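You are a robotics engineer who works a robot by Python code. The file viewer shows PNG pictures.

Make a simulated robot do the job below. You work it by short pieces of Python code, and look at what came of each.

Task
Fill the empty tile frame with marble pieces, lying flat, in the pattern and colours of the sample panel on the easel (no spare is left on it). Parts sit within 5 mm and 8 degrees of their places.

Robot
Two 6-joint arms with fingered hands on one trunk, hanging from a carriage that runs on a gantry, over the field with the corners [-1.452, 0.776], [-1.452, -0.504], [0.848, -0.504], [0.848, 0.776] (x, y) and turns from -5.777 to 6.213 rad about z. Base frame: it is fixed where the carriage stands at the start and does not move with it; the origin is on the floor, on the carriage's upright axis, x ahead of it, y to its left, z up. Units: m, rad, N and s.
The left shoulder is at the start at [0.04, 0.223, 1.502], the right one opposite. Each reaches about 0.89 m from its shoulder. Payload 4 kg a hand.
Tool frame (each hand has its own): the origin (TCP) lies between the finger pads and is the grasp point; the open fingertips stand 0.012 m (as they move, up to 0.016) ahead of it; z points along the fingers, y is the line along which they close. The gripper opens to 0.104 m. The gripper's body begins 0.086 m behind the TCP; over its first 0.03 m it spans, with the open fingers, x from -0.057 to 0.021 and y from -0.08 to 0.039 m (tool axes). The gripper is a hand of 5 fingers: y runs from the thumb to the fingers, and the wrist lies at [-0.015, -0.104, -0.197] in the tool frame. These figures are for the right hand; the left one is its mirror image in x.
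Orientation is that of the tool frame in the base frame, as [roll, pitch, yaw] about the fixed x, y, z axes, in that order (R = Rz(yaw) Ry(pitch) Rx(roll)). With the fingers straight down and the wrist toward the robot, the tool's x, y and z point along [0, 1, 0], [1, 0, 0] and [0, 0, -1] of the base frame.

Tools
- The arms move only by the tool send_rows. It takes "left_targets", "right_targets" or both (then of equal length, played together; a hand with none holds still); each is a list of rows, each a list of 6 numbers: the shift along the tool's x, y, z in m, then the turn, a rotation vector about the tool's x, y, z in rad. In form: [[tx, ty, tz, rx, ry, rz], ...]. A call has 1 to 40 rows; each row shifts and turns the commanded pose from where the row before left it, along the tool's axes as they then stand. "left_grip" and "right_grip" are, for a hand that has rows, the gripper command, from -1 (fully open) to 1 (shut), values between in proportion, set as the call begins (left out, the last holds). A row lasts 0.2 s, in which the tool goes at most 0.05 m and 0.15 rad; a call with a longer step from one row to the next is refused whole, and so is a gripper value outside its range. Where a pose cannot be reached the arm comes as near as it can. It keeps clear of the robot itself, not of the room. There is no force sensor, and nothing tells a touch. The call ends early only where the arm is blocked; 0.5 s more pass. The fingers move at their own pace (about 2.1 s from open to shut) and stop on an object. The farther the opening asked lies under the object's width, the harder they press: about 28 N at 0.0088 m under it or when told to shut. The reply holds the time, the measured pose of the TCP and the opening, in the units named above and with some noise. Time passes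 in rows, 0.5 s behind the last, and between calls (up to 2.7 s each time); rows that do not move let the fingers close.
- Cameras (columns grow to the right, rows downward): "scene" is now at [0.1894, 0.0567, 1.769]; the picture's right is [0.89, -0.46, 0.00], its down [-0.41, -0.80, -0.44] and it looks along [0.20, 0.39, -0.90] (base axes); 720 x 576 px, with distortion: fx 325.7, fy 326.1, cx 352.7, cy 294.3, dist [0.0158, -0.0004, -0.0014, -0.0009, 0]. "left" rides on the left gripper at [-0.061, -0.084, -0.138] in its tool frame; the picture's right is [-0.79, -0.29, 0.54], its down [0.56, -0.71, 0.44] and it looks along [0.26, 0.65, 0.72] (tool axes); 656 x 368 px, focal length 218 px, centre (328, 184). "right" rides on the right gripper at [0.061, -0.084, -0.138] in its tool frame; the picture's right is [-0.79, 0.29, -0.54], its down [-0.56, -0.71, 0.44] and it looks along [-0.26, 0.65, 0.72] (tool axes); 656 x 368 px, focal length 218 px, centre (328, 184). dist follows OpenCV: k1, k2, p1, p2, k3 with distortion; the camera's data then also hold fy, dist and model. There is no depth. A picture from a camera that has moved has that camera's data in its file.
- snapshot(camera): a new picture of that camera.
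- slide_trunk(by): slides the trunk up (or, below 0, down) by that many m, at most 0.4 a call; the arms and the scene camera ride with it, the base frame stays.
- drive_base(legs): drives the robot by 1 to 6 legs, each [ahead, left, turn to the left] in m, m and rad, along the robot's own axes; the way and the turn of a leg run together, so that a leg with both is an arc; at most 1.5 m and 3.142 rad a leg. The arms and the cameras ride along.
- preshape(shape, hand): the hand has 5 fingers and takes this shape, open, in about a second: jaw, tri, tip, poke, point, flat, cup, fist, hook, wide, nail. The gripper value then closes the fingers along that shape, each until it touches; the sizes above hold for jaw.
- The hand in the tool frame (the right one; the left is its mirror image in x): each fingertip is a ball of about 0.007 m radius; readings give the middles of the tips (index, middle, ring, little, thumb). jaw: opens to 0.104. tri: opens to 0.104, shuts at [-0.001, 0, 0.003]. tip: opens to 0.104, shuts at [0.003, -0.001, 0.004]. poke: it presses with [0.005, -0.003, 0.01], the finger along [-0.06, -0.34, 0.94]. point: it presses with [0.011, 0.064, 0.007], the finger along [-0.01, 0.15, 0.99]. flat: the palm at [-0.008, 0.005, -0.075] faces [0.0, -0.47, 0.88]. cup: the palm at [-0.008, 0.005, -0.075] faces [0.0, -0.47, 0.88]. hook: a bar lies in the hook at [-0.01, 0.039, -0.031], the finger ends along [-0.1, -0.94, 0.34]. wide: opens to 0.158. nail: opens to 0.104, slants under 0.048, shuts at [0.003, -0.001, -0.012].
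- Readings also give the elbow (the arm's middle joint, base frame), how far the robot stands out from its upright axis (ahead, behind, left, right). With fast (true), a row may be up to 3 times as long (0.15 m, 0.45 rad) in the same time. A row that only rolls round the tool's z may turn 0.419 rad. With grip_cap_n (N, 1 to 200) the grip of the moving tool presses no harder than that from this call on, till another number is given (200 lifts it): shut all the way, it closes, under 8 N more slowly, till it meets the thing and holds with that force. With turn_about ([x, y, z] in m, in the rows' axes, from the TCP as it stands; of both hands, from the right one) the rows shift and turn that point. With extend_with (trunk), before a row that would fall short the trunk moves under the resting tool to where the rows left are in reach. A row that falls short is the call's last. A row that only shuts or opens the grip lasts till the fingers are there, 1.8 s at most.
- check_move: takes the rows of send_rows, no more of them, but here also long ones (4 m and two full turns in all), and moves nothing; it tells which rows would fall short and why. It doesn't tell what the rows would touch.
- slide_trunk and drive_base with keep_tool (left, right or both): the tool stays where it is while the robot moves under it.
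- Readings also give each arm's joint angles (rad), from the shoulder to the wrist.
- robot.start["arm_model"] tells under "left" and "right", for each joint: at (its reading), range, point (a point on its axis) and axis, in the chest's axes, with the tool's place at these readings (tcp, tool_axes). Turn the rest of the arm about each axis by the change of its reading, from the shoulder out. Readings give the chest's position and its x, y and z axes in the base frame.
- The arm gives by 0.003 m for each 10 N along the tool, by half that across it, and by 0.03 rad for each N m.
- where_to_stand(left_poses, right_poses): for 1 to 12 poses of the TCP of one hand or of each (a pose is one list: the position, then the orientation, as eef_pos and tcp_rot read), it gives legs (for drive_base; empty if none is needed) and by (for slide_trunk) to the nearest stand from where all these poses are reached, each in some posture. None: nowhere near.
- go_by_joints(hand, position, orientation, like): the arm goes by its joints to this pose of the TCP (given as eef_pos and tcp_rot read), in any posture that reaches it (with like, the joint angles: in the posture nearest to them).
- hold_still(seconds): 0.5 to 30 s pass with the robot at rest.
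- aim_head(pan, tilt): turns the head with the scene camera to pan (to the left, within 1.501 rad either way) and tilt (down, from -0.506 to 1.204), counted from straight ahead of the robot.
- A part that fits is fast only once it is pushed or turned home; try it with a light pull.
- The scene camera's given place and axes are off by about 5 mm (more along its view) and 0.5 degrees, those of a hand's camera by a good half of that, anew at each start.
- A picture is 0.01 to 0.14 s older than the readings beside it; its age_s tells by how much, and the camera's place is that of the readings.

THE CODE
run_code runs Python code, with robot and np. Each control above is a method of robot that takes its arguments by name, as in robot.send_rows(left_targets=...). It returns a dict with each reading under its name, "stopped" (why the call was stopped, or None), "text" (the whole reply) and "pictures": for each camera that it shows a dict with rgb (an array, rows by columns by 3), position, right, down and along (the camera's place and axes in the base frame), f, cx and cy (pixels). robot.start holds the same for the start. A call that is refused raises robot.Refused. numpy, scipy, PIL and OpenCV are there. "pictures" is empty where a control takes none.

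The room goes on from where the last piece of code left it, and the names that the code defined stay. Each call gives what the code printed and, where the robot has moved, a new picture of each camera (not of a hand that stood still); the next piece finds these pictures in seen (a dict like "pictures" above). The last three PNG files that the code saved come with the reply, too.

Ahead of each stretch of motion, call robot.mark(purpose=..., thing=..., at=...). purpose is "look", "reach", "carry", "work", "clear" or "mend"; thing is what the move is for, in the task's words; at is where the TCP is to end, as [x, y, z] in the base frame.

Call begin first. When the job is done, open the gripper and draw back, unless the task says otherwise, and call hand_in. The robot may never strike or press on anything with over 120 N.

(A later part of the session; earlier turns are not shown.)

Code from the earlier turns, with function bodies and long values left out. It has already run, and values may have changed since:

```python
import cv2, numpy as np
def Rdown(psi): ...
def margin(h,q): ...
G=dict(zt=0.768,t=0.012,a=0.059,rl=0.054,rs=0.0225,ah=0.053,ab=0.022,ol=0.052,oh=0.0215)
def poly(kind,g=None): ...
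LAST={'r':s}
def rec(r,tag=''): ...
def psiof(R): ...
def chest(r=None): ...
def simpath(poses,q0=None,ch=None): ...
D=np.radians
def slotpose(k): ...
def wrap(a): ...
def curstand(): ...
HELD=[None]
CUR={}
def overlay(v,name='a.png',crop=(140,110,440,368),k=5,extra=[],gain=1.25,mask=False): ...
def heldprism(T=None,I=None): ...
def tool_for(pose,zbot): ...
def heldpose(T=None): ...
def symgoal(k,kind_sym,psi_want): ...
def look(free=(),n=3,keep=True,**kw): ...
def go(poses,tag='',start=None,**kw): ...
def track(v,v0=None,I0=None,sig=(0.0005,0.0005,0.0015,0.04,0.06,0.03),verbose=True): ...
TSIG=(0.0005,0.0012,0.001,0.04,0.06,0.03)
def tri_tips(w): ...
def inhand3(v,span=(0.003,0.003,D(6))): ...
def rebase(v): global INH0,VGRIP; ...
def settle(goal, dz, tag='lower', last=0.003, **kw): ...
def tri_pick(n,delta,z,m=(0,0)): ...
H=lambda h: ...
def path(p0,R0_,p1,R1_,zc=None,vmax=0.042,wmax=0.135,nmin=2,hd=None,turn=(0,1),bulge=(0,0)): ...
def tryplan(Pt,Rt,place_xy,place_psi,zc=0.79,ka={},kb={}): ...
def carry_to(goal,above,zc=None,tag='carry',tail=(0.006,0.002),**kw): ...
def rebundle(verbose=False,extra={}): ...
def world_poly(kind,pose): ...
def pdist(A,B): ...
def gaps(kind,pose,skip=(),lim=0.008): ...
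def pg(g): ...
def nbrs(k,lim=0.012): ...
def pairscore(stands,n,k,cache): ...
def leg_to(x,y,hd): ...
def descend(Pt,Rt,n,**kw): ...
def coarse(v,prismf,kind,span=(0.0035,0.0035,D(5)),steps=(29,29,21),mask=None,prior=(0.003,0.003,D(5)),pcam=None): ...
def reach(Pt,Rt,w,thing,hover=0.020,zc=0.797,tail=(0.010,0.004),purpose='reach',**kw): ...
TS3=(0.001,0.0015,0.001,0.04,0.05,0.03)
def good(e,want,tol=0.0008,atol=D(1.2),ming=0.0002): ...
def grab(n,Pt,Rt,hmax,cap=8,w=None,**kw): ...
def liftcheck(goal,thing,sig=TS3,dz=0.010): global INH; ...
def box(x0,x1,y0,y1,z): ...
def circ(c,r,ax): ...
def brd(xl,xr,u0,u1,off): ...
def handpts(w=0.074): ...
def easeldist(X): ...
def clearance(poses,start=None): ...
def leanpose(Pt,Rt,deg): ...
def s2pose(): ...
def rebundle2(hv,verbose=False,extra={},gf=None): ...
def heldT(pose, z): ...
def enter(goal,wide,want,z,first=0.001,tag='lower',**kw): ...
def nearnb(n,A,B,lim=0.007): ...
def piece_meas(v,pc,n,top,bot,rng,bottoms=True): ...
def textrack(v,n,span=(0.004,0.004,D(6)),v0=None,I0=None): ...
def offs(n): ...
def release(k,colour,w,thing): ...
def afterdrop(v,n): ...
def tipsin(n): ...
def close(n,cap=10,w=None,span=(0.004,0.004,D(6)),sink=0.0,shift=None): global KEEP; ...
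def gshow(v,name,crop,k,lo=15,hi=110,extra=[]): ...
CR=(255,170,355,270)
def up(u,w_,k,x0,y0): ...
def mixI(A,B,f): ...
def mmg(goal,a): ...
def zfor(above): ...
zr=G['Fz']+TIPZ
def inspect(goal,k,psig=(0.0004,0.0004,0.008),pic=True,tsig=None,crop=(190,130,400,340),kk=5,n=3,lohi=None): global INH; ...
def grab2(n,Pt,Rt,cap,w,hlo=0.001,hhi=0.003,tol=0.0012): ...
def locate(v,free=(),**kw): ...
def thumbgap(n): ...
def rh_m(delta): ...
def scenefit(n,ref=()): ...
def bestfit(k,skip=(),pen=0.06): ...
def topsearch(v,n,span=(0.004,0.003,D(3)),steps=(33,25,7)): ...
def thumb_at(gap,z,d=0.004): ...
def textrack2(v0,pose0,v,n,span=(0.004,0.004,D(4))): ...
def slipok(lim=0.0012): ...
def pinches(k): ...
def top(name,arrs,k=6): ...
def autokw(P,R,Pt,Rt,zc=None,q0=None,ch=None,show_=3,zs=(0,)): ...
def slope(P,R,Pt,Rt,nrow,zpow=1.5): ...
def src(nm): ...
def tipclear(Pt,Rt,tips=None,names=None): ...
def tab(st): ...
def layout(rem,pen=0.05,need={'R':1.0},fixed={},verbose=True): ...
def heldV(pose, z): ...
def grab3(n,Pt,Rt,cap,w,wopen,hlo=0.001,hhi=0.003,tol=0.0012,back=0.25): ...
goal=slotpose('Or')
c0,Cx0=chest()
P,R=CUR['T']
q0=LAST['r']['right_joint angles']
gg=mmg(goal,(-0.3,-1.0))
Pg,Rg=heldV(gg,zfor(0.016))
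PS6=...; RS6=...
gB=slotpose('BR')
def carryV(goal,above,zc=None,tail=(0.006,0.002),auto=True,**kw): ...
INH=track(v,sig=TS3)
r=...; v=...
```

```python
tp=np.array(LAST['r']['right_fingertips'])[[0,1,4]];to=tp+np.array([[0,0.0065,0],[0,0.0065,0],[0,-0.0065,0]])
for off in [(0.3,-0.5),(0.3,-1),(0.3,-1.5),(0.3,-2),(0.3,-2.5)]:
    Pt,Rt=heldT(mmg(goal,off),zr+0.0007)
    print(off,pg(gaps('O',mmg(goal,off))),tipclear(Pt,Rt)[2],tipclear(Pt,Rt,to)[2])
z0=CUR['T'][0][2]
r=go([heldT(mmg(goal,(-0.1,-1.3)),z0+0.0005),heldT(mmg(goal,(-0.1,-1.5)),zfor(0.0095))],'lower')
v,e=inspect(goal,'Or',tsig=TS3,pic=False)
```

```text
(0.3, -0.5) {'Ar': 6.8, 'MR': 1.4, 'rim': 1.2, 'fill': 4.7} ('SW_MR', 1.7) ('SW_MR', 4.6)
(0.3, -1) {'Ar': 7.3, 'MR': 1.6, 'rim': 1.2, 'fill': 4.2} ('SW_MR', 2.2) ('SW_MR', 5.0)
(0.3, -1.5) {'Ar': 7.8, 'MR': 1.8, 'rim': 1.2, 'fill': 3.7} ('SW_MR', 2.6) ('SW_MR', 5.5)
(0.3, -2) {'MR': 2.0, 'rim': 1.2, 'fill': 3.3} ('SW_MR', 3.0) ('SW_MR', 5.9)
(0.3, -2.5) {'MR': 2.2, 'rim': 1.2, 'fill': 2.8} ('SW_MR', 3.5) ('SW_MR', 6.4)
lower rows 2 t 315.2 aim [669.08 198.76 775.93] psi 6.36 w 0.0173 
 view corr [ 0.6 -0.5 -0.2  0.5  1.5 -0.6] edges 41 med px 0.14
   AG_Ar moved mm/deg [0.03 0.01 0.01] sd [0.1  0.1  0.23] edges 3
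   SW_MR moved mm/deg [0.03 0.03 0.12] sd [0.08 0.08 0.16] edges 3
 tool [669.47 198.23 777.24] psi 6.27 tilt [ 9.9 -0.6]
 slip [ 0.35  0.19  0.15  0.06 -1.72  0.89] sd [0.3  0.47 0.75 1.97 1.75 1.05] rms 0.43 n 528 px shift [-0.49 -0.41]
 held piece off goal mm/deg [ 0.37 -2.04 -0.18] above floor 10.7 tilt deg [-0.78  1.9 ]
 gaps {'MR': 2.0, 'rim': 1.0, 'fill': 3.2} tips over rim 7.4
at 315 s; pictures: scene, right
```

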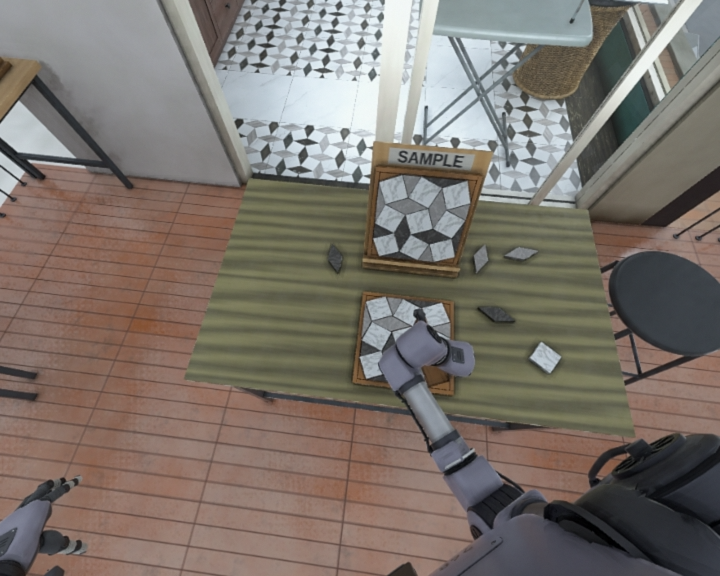

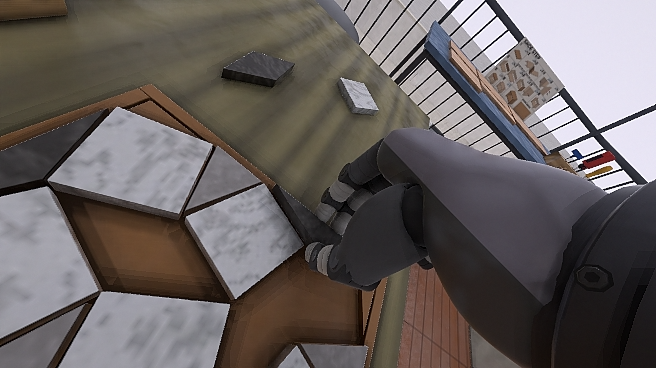

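```python
r=go([heldT(mmg(goal,(0.0,-1.6)),zr+0.003),heldT(mmg(goal,(0.2,-1.4)),zr+0.0009)],'lower')
v,e=inspect(goal,'Or',tsig=TS3,pic=False)
gshow(v,'b.png',CR,10,10,110,extra=list(heldprism()))
```

```text
lower rows 2 t 315.8 aim [669.32 198.86 770.77] psi 6.45 w 0.0173 
 view corr [-0.7 -0.5 -0.   1.4  0.8 -0. ] edges 41 med px 0.13
   AG_Ar moved mm/deg [ 0.04 -0.    0.03] sd [0.1  0.1  0.23] edges 3
   SW_MR moved mm/deg [-0.33  0.13 -0.38] sd [0.07 0.08 0.15] edges 3
 tool [668.12 199.02 770.78] psi 6.22 tilt [9.7 0.6]
 slip [ 0.33  0.22  0.1   0.33 -1.53  0.83] sd [0.3  0.47 0.76 1.98 1.76 1.06] rms 0.42 n 528 px shift [-0.39 -0.45]
 held piece off goal mm/deg [-0.95 -1.27 -0.17] above floor 4.2 tilt deg [-0.47  1.66]
 gaps {'Ar': 7.7, 'MR': 1.0, 'rim': 2.3, 'fill': 4.4} tips over rim 0.9
at 316 s; pictures: scene, right, b.png
```

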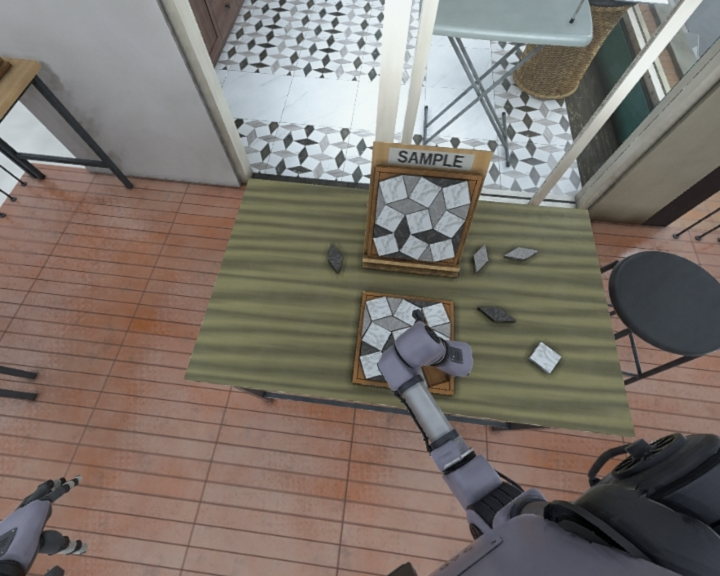

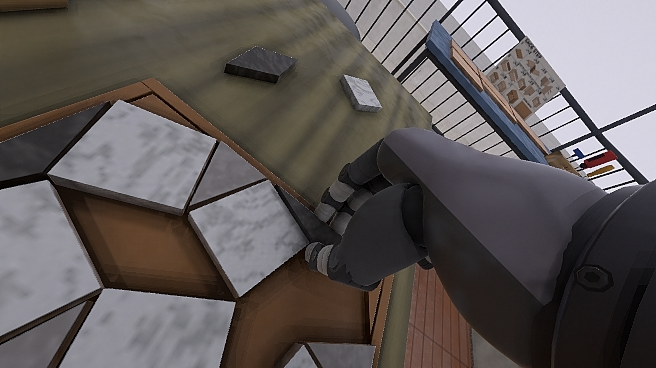

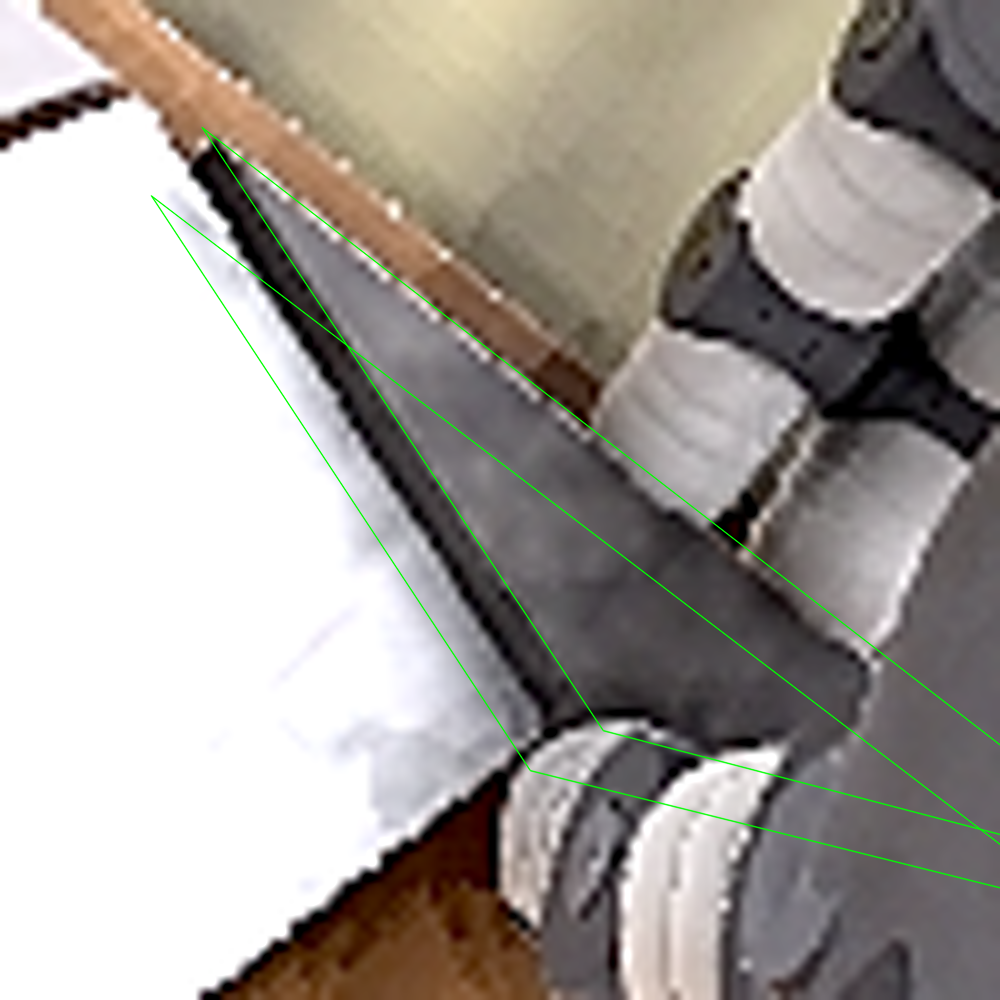

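```python
r=go([heldT(mmg(goal,(0.8,-1.0)),CUR['T'][0][2])],'adjust')
v,e=inspect(goal,'Or',tsig=TS3,pic=False);o_=(heldpose()[0]-goal)*1000
if 0.0<o_[0]<2.0 and -2.2<o_[1]<0.8 and heldpose()[1]-G['Ff']<0.0053:
    v=release('Or','D',0.029,'dark marble triangle');overlay(v,crop=CR,k=10,gain=2.2)
```

```text
adjust rows 1 t 316.5 aim [669.88 199.29 770.78] psi 6.39 w 0.0173 
 view corr [-0.7  1.2  0.8  0.7  0.6  0.3] edges 41 med px 0.14
   AG_Ar moved mm/deg [-0.01  0.04 -0.06] sd [0.1  0.09 0.22] edges 3
   SW_MR moved mm/deg [-0.09  0.08 -0.13] sd [0.07 0.08 0.15] edges 3
 tool [669.07 199.58 770.24] psi 6.27 tilt [9. 1.]
 slip [ 0.43  0.08  0.08  0.09 -1.52  0.76] sd [0.31 0.47 0.76 2.   1.77 1.06] rms 0.44 n 528 px shift [-0.55 -0.36]
 held piece off goal mm/deg [-0.16 -0.63 -0.06] above floor 3.7 tilt deg [-0.68  1.62]
 gaps {'Ar': 7.0, 'MR': 1.6, 'rim': 1.6, 'fill': 4.7} tips over rim 0.4
at 316 s; pictures: scene
```

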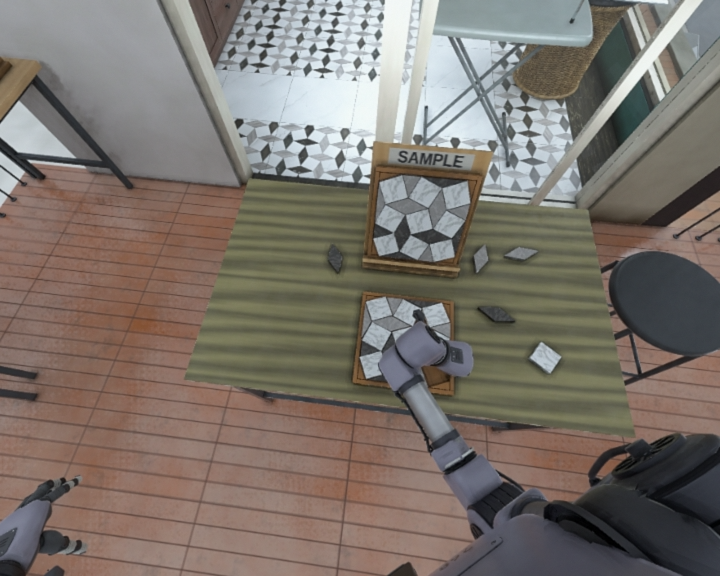

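```python
r=go([heldT(mmg(goal,(1.1,-0.7)),CUR['T'][0][2]+0.0004)],'adjust')
v,e=inspect(goal,'Or',tsig=TS3,pic=False);o_=(heldpose()[0]-goal)*1000
if 0.0<o_[0]<2.4 and -2.2<o_[1]<1.0 and heldpose()[1]-G['Ff']<0.0054:
    v=release('Or','D',0.029,'dark marble triangle');overlay(v,crop=CR,k=10,gain=2.2)
```

```text
adjust rows 1 t 317.1 aim [670.33 199.51 770.64] psi 6.32 w 0.0173 
 view corr [ 0.2 -0.1  0.2  0.4  0.   1.1] edges 39 med px 0.11
   AG_Ar moved mm/deg [-0.04  0.04 -0.01] sd [0.1  0.09 0.22] edges 3
   SW_MR moved mm/deg [-0.01 -0.01 -0.  ] sd [0.08 0.08 0.15] edges 3
 tool [670.35 199.57 771.09] psi 6.26 tilt [ 9.3 -0.2]
 slip [ 0.39  0.14  0.14  0.16 -1.62  0.87] sd [0.3  0.46 0.76 1.98 1.77 1.04] rms 0.41 n 528 px shift [-0.54 -0.39]
 held piece off goal mm/deg [ 1.19 -0.67 -0.18] above floor 4.5 tilt deg [-0.63  1.79]
 gaps {'Ar': 7.2, 'MR': 2.9, 'rim': 0.1, 'fill': 4.4} tips over rim 1.2
open 318.6 0.0288 [[0.0066, 0.021, 0.0041], [-0.01, 0.0219, 0.0047], [0.0004, -0.022, 0.0034]]
 view corr [ 0.  -0.2  0.4  0.5  0.6  0.1] edges 42 med px 0.17
 tool [670.37 199.73 771.16] psi 6.28 tilt [ 9.5 -1. ]
  veining OD_Or [-1.6   0.96 -2.79] rms 0.40 n 346
  by veining [-0.41  0.3  -2.98]
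 view corr [ 0.2 -0.2  0.3  0.5  0.2  0.5] edges 43 med px 0.15
   OD_Or moved mm/deg [-0.05 -0.02  0.45] sd [0.19 0.36 0.35] edges 2
   SW_MR moved mm/deg [0.03 0.07 0.03] sd [0.07 0.08 0.15] edges 4
   SW_C [ 0.12 -0.21 -0.06]
   AG_Ab [ 1.95 -1.3  -0.16]
   SW_BM [ 0.75 -1.17 -0.31]
   AG_At [ 0.93 -1.28 -0.15]
   AD_Al [ 1.17 -0.7   1.15]
   SW_TM [ 0.64 -1.67 -0.94]
   SW_ML [ 0.13 -0.92 -0.02]
   OD_Ob [ 0.4  -0.33 -0.17]
   OG_Ol [-1.52 -0.67  0.07]
   SW_TL [-0.97  0.76  0.14]
   RG_Rtl [-3.69 -0.74 -0.16]
   SW_BL [-0.19  0.41 -0.09]
   RD_Rbl [ 0.84 -0.92 -1.41]
   OD_Ot [ 0.38 -0.94  1.66]
   AG_Ar [ 0.56  0.45 -1.08]
   SW_MR [ 0.53 -0.08  0.27]
   SW_TR [-0.66  0.5  -0.03]
   OD_Or [-0.46  0.28 -2.53]
 gaps {'Ar': 6.7, 'MR': 0.8, 'rim': -0.3, 'fill': 6.3}
at 319 s; pictures: scene, right, a.png
```

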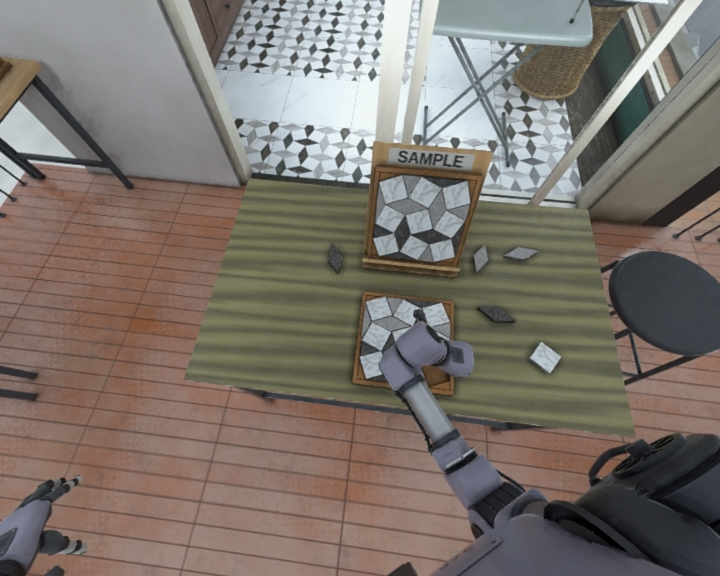

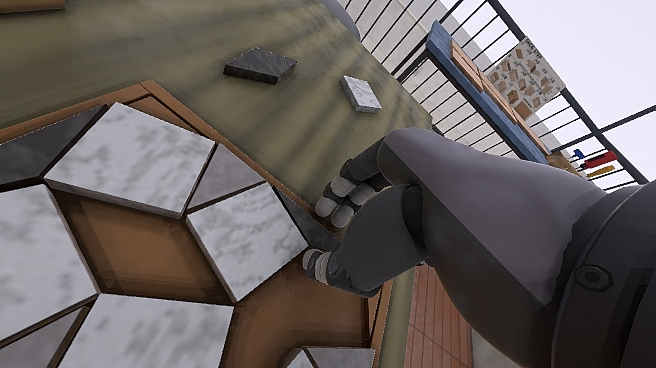

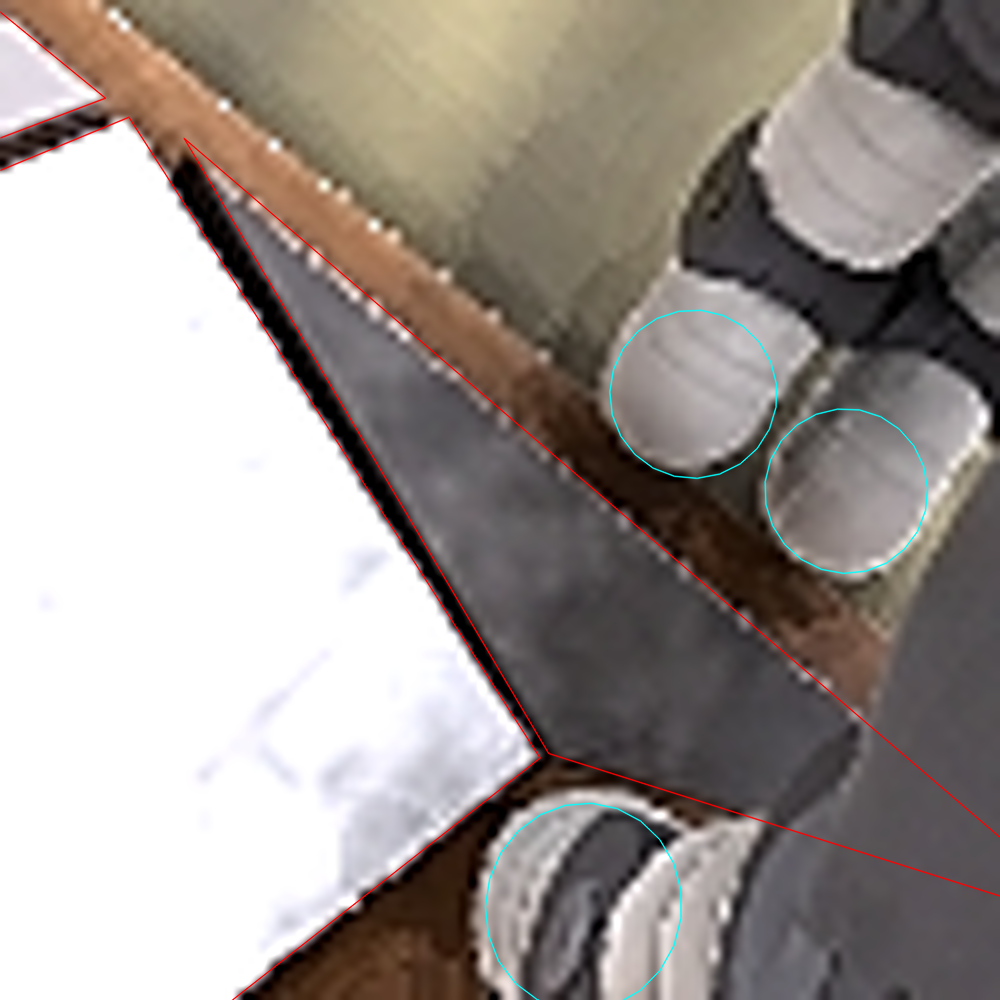

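```python
n='OD_Or';print(tipsin(n).tolist(),thumbgap(n)*1000,poly('O')*1000)
P,R=CUR['T'];Tt=P+R@np.array(LAST['r']['right_fingertips'])[4]
flush=mmg(slotpose('Or'),(1.3,0.3,0));W=world_poly('O',flush);ap=W[0];lo=W[np.argmin(W[:,1])];t_=(lo-ap)/np.linalg.norm(lo-ap);nn=np.array([t_[1],-t_[0]]);nn*=np.sign(-nn[0])
zt_=zr+0.0008;dz_=Tt[2]+(zt_-P[2])-G['Ff']-G['t'];lat=np.sqrt(0.0072**2-dz_**2)+0.0007
tgt=ap+t_*0.009+nn*lat;print('thumb now along/out',(Tt[:2]-ap)@t_*1000,(Tt[:2]-ap)@nn*1000,'target out',lat*1000,'move',(tgt-Tt[:2])*1000)
Pt=np.r_[P[:2]+tgt-Tt[:2],zt_];Pm=np.r_[Pt[:2]+nn*0.0035,zt_];print(tipclear(Pt,R))
robot.mark(purpose='work',thing='dark marble triangle',at=[float(x) for x in Pt])
r=go([(Pm,R),((Pm+Pt)/2,R),(Pt,R)],'push')
v=look(skip=[n]);afterdrop(v,n);print(thumbgap(n)*1000);overlay(v,crop=CR,k=10,gain=2.2)
```

```text
[[-18.5, -5.8, 15.1], [-21.9, 10.4, 14.6], [23.0, 6.9, 15.4]] 4.805913276761879 [[ 13.7621   0.    ]
 [ -6.8811  50.8301]
 [ -6.8811 -50.8301]]
thumb now along/out 1.1983856786199851 12.70975843750292 target out 7.290097558800815 move [ 7.9566 -5.1895]
[('OD_Or', 12.5), ('OD_Or', 15.8), ('OD_Or', -1.3)]
push rows 3 t 319.6 aim [678.31 194.54 770.67] psi 6.28 w 0.0289 
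 view corr [ 0.5  0.4  1.   1.2  0.8 -1.6] edges 35 med px 0.16
 tool [678.69 193.33 769.94] psi 6.25 tilt [ 8.9 -0.1]
  veining OD_Or [1.91 0.44 2.27] rms 0.47 n 343
  by veining [ 1.45  0.72 -0.26]
 view corr [ 0.5  0.3  0.9  1.1  0.7 -1.6] edges 37 med px 0.13
   OD_Or moved mm/deg [-0.04 -0.1  -0.07] sd [0.17 0.36 0.33] edges 2
   SW_MR moved mm/deg [-0.04 -0.   -0.  ] sd [0.07 0.08 0.14] edges 4
   SW_C [ 0.12 -0.21 -0.06]
   AG_Ab [ 1.95 -1.3  -0.16]
   SW_BM [ 0.75 -1.17 -0.31]
   AG_At [ 0.93 -1.28 -0.15]
   AD_Al [ 1.17 -0.7   1.15]
   SW_TM [ 0.64 -1.67 -0.94]
   SW_ML [ 0.13 -0.92 -0.02]
   OD_Ob [ 0.4  -0.33 -0.17]
   OG_Ol [-1.52 -0.67  0.07]
   SW_TL [-0.97  0.76  0.14]
   RG_Rtl [-3.69 -0.74 -0.16]
   SW_BL [-0.19  0.41 -0.09]
   RD_Rbl [ 0.84 -0.92 -1.41]
   OD_Ot [ 0.38 -0.94  1.66]
   AG_Ar [ 0.56  0.45 -1.08]
   SW_MR [ 0.49 -0.08  0.26]
   SW_TR [-0.66  0.5  -0.03]
   OD_Or [ 1.41  0.62 -0.33]
 gaps {'Ar': 6.0, 'MR': 2.7, 'rim': -0.2, 'fill': 5.6}
0.7688539428869733
at 320 s; pictures: scene, right, a.png
```

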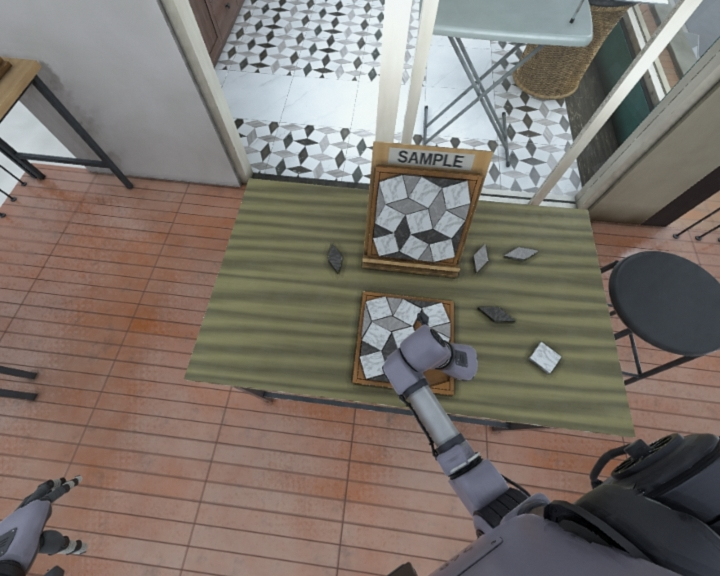

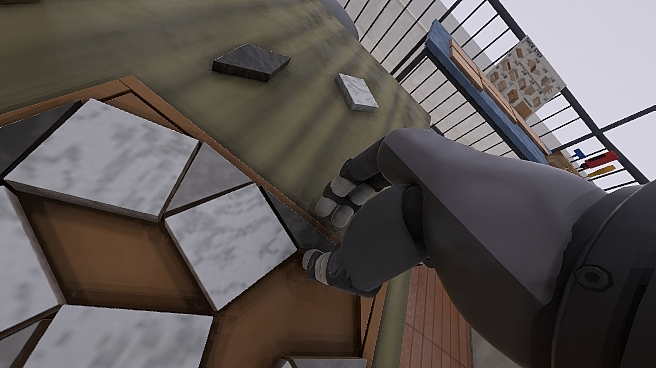

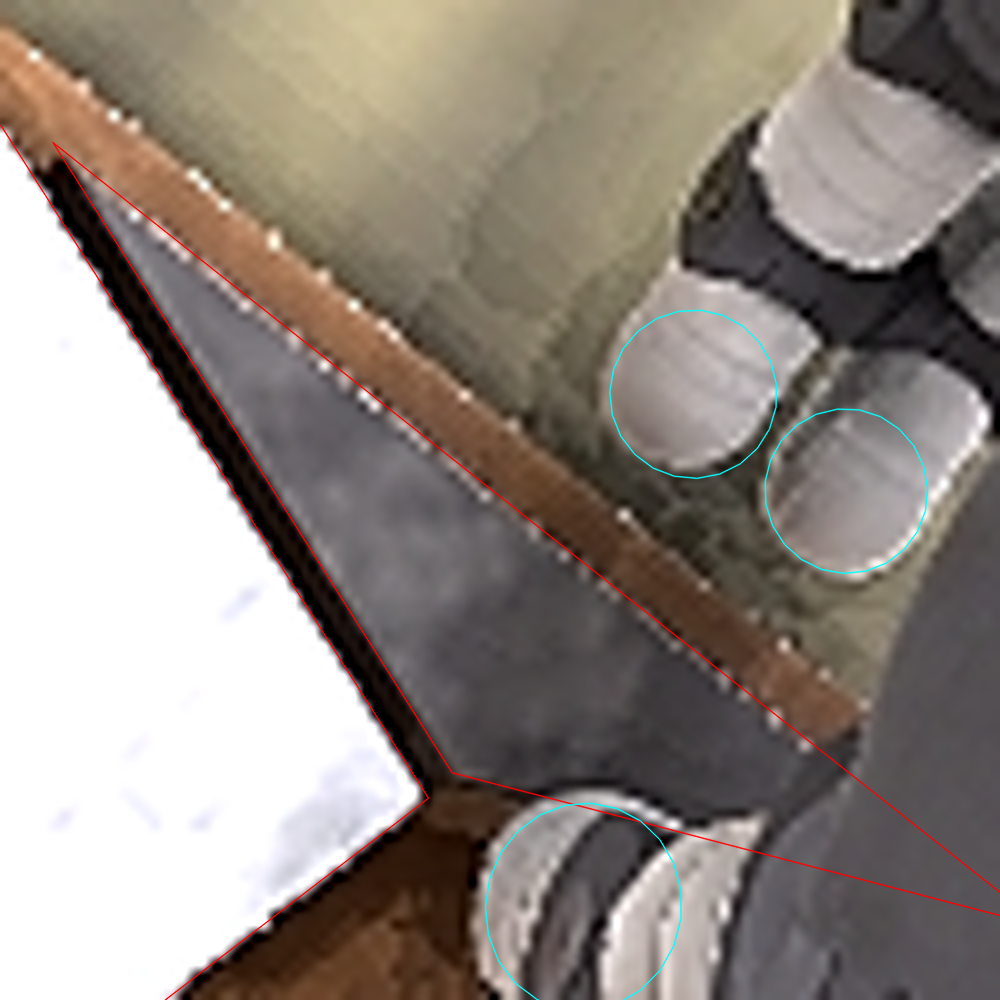

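```python
n='S6';Pt,Rt=tri_pick(n,270,H(0.0026));P,R=CUR['T'];print(Pt,np.degrees(psiof(Rt)))
kw,qe=autokw(P,R,Pt+[0,0,0.022],Rt,zc=0.789,show_=3)
r=reach(Pt,Rt,0.072,'white marble square',hover=0.016,zc=0.789,tail=(0.007,0.002),**kw);print(r['clock'],r['stopped'],r['right_grip_width'])
v=look([n],rngs=(5,2.5,1.2));overlay(v,gain=1.3);print(tipsin(n).tolist(),LAST['r']['right_joint angles'])
```

```text
[0.9288 0.2405 0.7587] 54.08625410994076
   ({'turn': (0, 1), 'bulge': (0, 0)}, 9, 0.07, 0.21, 214, -0.92)
   ({'turn': (0, 0.65), 'bulge': (0, 0)}, 11, 0.07, 0.18, 211, -0.92)
   ({'turn': (0.35, 1), 'bulge': (0, 0)}, 11, 0.07, 0.18, 210, -0.92)
 sim margin 0.07 q5 [-1.79 -0.91] max step 0.21
reach rows 11 t 322.2 aim [928.82 240.53 774.73] psi 54.09 w 0.0708 
322.2 None 0.0708
 view corr [-0.4 -0.   0.2  0.2 -0.7 -0.1] edges 12 med px 0.07
   S6 moved mm/deg [0.57 0.12 0.14] sd [0.5  0.38 0.29] edges 3
 tool [928.97 242.95 775.32] psi 54.40 tilt [-2.1  4.8]
[[11.4, -44.9, 26.1], [-7.6, -45.1, 26.9], [2.1, 41.6, 27.4]] [-0.997, 0.815, 0.0, 1.794, -0.253, -0.901, 2.114]
at 322 s; pictures: scene, right, a.png
```

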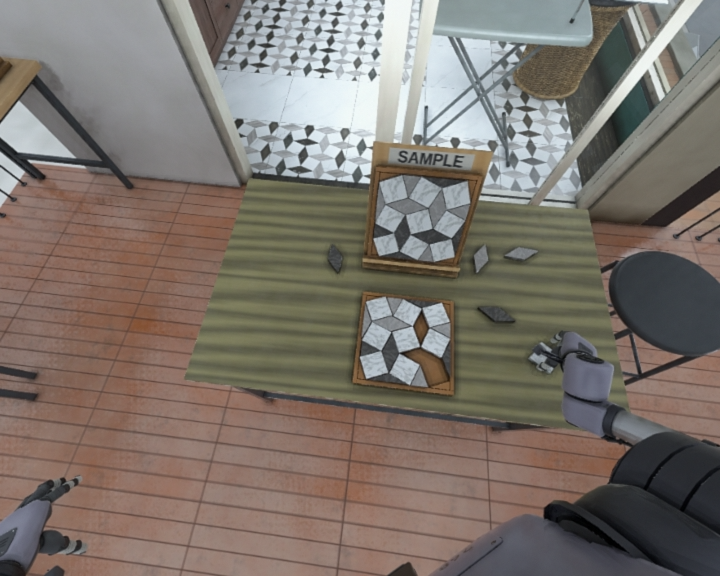

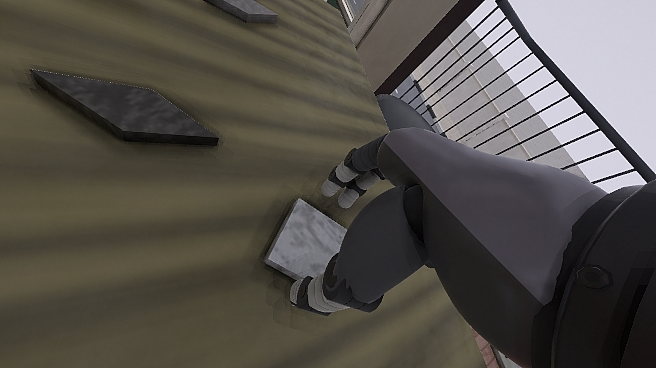

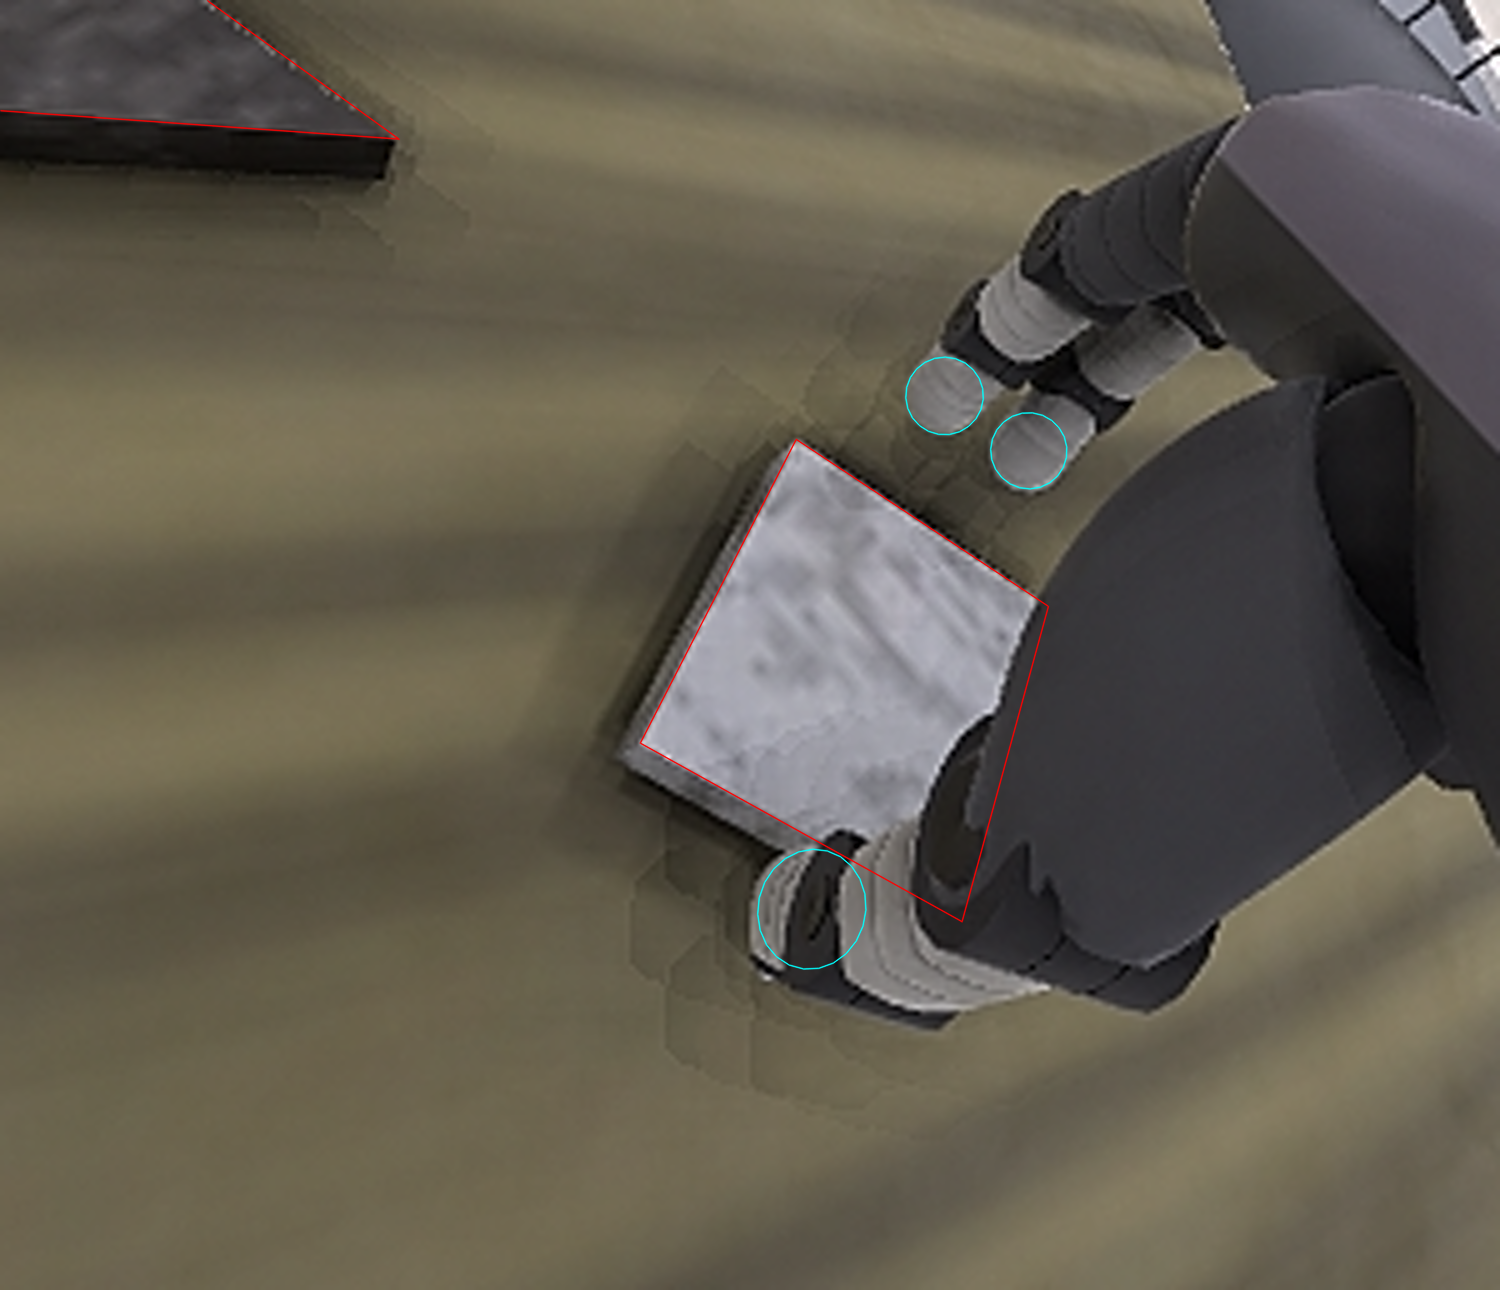

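```python
Pt,Rt=tri_pick(n,270,H(0.0024))
v=grab2(n,Pt,Rt,10,None,hlo=0.0015,hhi=0.0031,tol=0.003)
if HELD[0] and INH['p'][2]<0.0033:
    goal=symgoal('BR',[0,90,180,270],D(112));print(goal,np.degrees(psiof(tool_for(goal,0.76)[1])))
    v=liftcheck(goal,'white marble square',sig=TSIG);print(slipok(),INH['p']*1000)
overlay(v,crop=(200,130,380,330),k=5,gain=1.3,extra=heldprism() if HELD[0] else [])
```

```text
down rows 3 t 323.2 aim [929.38 240.65 758.53] psi 54.23 w 0.0708 
 view corr [ 0.4 -0.8 -0.3  0.4  0.7 -0.8] edges 9 med px 0.07
   S6 moved mm/deg [-0.02 -0.12 -0.1 ] sd [0.26 0.24 0.19] edges 3
 tool [929.58 239.41 758.61] psi 54.37 tilt [-1.  -2.7]
 off aim [ 0.2  -1.24  0.08] tips over table 2.5
 tips [[8.9, -42.5, 9.1], [-10.0, -42.7, 10.1], [-0.5, 44.0, 10.9]]
close 324.7 0.0528 [[0.0095, 0.0344, 0.0035], [-0.0103, 0.0339, 0.0039], [0.0003, -0.0333, 0.0025]]
 view corr [ 0.4 -0.5 -0.2  0.8  0.3  0.4] edges 5 med px 0.15
 tool [928.54 239.63 758.58] psi 54.36 tilt [-1.6 -3. ]
  coarse S6 [-0.86  0.    0.  ] score 10.5 5
 view corr [ 0.6 -0.5 -0.6  0.6  0.9 -0. ] edges 8 med px 0.09
   S6 moved mm/deg [ 0.16 -0.24 -0.27] sd [0.47 0.41 0.27] edges 3
 in hand [0.19 0.42 2.57] yaw 0.50
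 pushed by [-0.7  -0.24 -0.27] tips [[9.6, -33.9, 10.9], [-10.2, -33.6, 10.6], [-0.2, 33.7, 12.2]]
[0.6409 0.1641 9.8174] 112.99601740326182
lift rows 2 t 325.6 aim [928.58 239.35 769.02] psi 54.36 w 0.0524 
[[0.0095, 0.0344, 0.0035], [-0.0103, 0.0339, 0.0039], [0.0003, -0.0333, 0.0025]]
 view corr [ 0.3  0.   0.7 -1.7  0.5 -0.1] edges 8 med px 0.10
 tool [927.87 238.64 768.71] psi 54.34 tilt [ 0.5 -3.3]
 slip [ 0.06 -0.59 -0.39  0.04  0.68 -0.08] sd [0.08 0.12 0.2  0.17 0.16 0.08] rms 0.14 n 2977 px shift [-0.02  0.44]
True [ 0.2462 -0.179   2.1789]
at 326 s; pictures: scene, right, a.png
```

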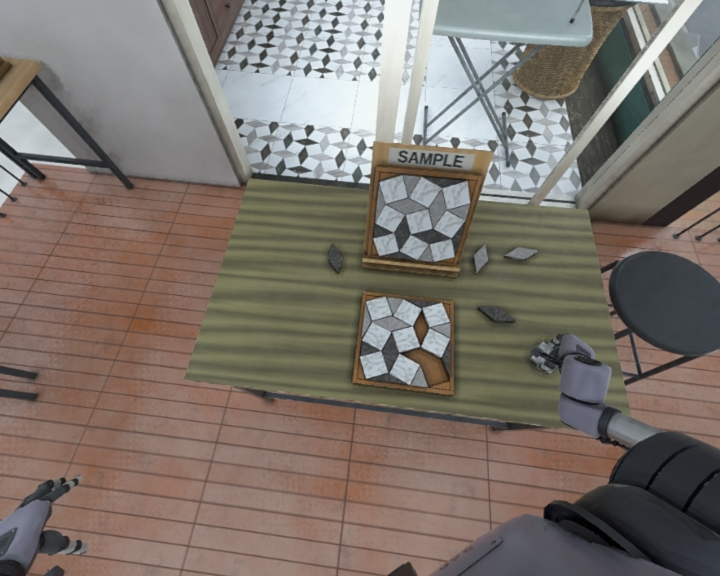

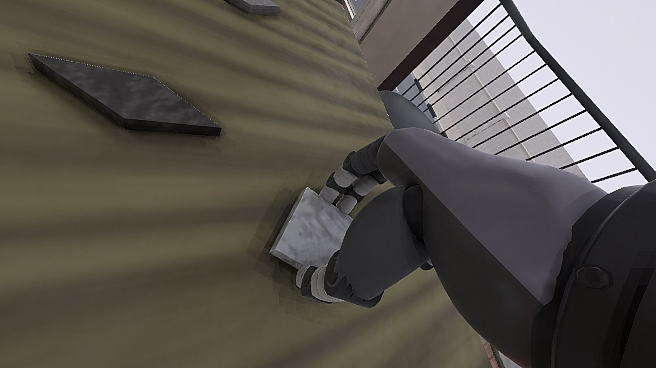

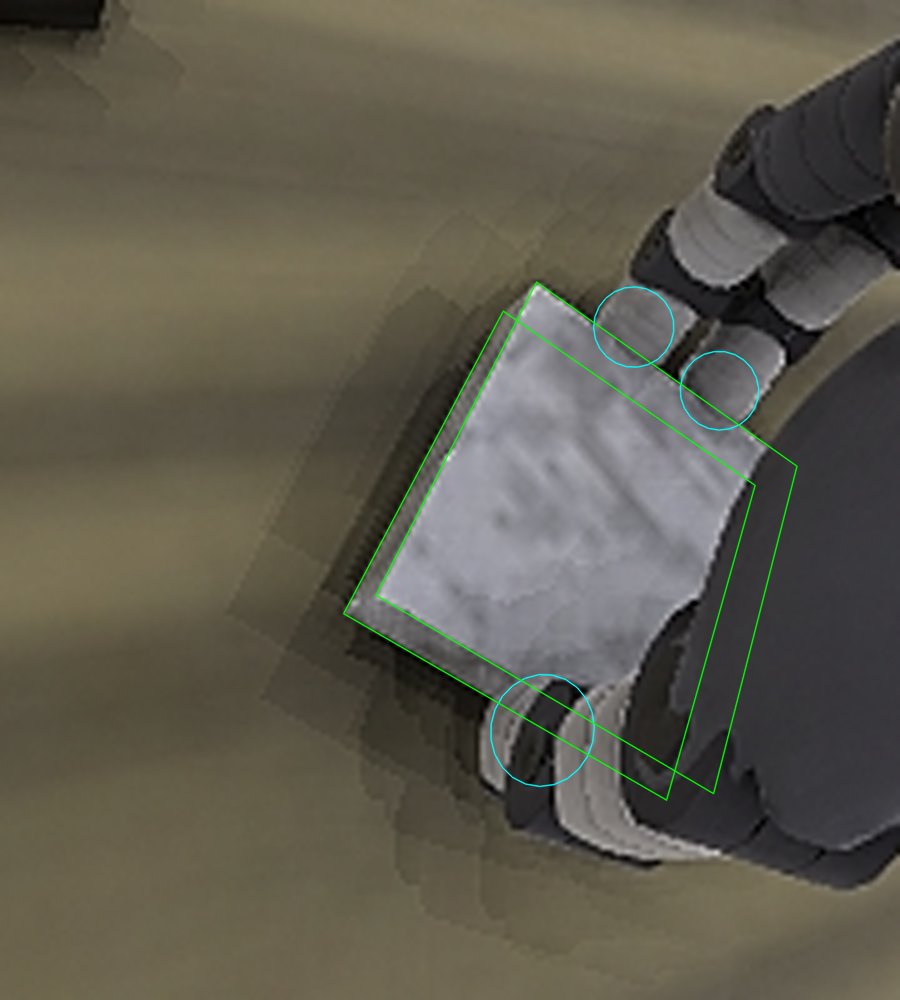

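```python
LAY=layout(['BR','Rtr','Rbr']);bf=bestfit('BR',pen=0.15)
gg=mmg(goal,bf)
r=carryV(gg,0.016);print(r['clock'],r['stopped'],r['right_grip_width'])
v,e=inspect(goal,'BR',n=5)
```

```text
BR [ 0.9 -0.4 -0.2] {'Ab': 1.3, 'BM': 3.0, 'MR': 3.1, 'Or': 2.5, 'fill': 0.9, 'Rbr': 2.2, 'rim': 1.0}
Rtr [ 0.5 -1.4  0. ] {'C': 2.0, 'TM': 1.3, 'Rtl': 8.0, 'Ot': 4.3, 'Ar': 4.4, 'MR': 1.5, 'TR': 1.7, 'Rbr': 2.9}
Rbr [ 0.2 -0.4 -0. ] {'BR': 2.2, 'Rtr': 2.9, 'C': 2.3, 'Ab': 4.9, 'BM': 2.3, 'Rbl': 3.3, 'MR': 2.4, 'Or': 5.2}
 best pose in BR [ 0.33  0.84 -0.41] {'Ab': 1.4, 'BM': 3.0, 'MR': 1.9, 'Or': 2.7, 'rim': 1.6, 'fill': 2.0}
   ({'turn': (0, 1), 'bulge': (0, 0)}, 10, 0.09, 0.29, 199, -0.77)
   ({'turn': (0.6, 1), 'bulge': (0, 0.05)}, 14, 0.12, 0.2, 159, -0.78)
 sim margin 0.09 q5 [-0.94 -0.76] max step 0.29
carry rows 12 t 328.4 aim [641.44 165.21 782.35] psi 112.51 w 0.0522 
328.4 None 0.0522
 view corr [ 0.8 -0.3  1.2 -0.6 -1.1 -0.2] edges 60 med px 0.13
   AG_Ab moved mm/deg [-0.63 -0.11  0.1 ] sd [0.12 0.1  0.22] edges 3
   SW_BM moved mm/deg [ 0.18 -0.1  -0.04] sd [0.12 0.1  0.22] edges 4
   SW_MR moved mm/deg [0. 0. 0.] sd [0.4  0.4  0.46] edges 0
   OD_Or moved mm/deg [0. 0. 0.] sd [0.4  0.4  0.46] edges 0
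 tool [642.92 166.34 781.94] psi 112.07 tilt [-0.1  2.1]
 slip [-0.04 -0.7  -0.15  0.15  0.47  0.21] sd [0.14 0.21 0.36 0.31 0.3  0.15] rms 0.26 n 2977 px shift [-0.11  0.68]
 held piece off goal mm/deg [ 1.95  1.91 -1.15] above floor 15.4 tilt deg [0.52 0.05]
 gaps {'Ab': 3.5, 'BM': 5.2, 'MR': 1.7, 'Or': 0.7, 'rim': 0.2, 'fill': 2.1} tips over rim 12.1
at 328 s; pictures: scene, right, a.png
```

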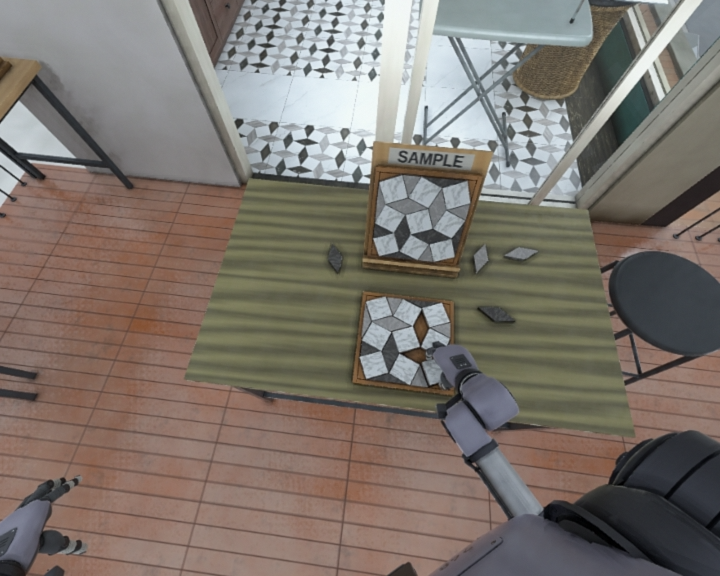

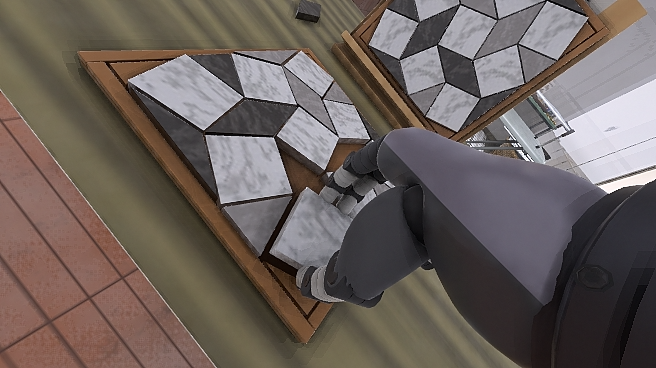

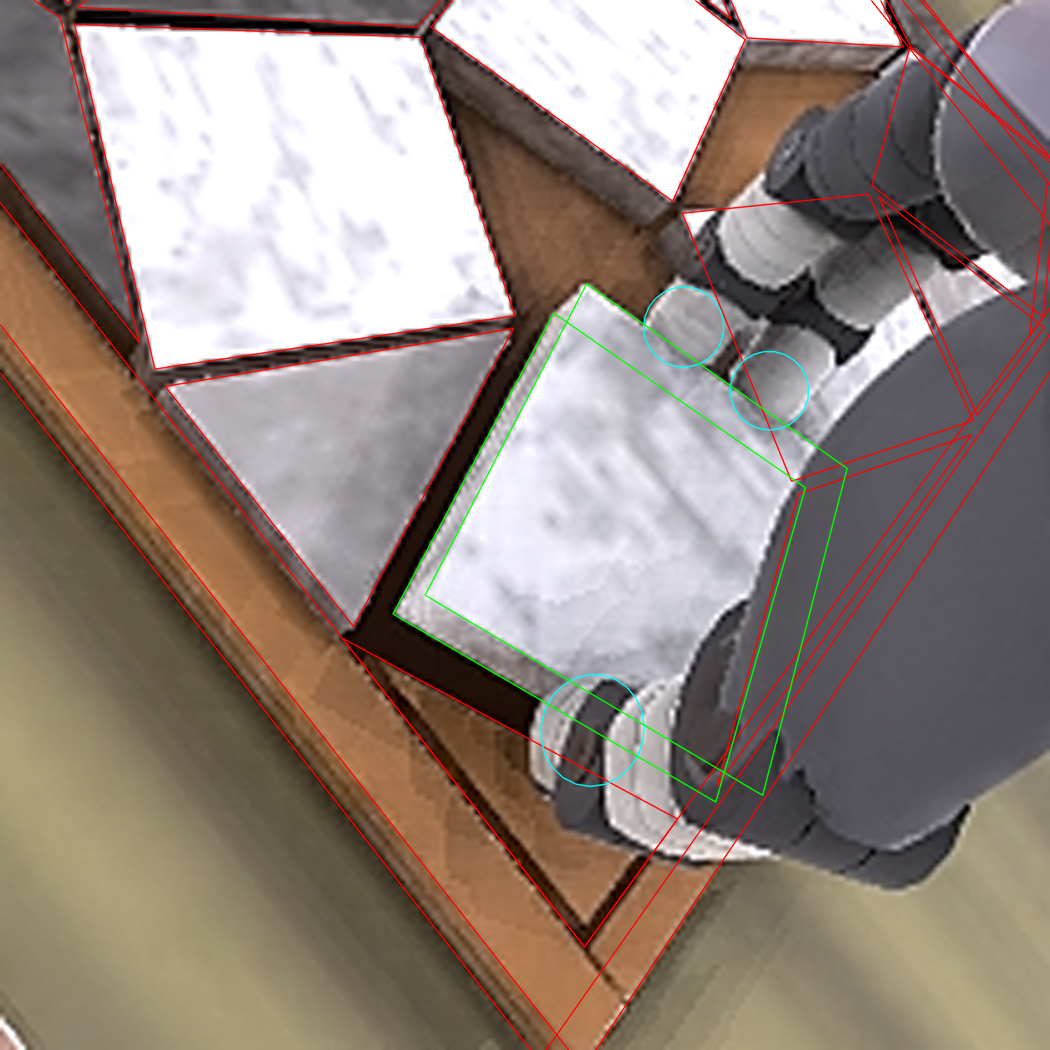

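```python
z0=CUR['T'][0][2];w_=(0.4,0.8,-0.3)
r=go([heldT(mmg(goal,w_),z0-0.001),heldT(mmg(goal,w_),zfor(0.0085))],'enter')
v,e=inspect(goal,'BR',n=5,pic=False)
```

```text
enter rows 2 t 329.1 aim [641.36 165.23 775.09] psi 112.91 w 0.0522 
 view corr [ 0.8 -0.2 -0.7 -0.6 -1.8 -0.4] edges 59 med px 0.13
   AG_Ab moved mm/deg [-0.03  0.01  0.03] sd [0.15 0.1  0.26] edges 2
   SW_BM moved mm/deg [0.01 0.01 0.05] sd [0.12 0.1  0.22] edges 4
   SW_MR moved mm/deg [0. 0. 0.] sd [0.4  0.4  0.46] edges 0
   OD_Or moved mm/deg [0. 0. 0.] sd [0.4  0.4  0.46] edges 0
 tool [640.35 165.9  773.54] psi 113.06 tilt [-1.1  1.7]
 slip [-0.04 -0.68 -0.11  0.09  0.61  0.11] sd [0.13 0.21 0.36 0.3  0.29 0.15] rms 0.26 n 2977 px shift [-0.13  0.68]
 held piece off goal mm/deg [-0.63  1.49 -0.05] above floor 6.9 tilt deg [0.73 0.09]
 gaps {'Ab': 1.3, 'BM': 2.1, 'MR': 1.6, 'Or': 3.1, 'rim': 2.4, 'fill': 3.1} tips over rim 3.7
at 329 s; pictures: scene, right
```

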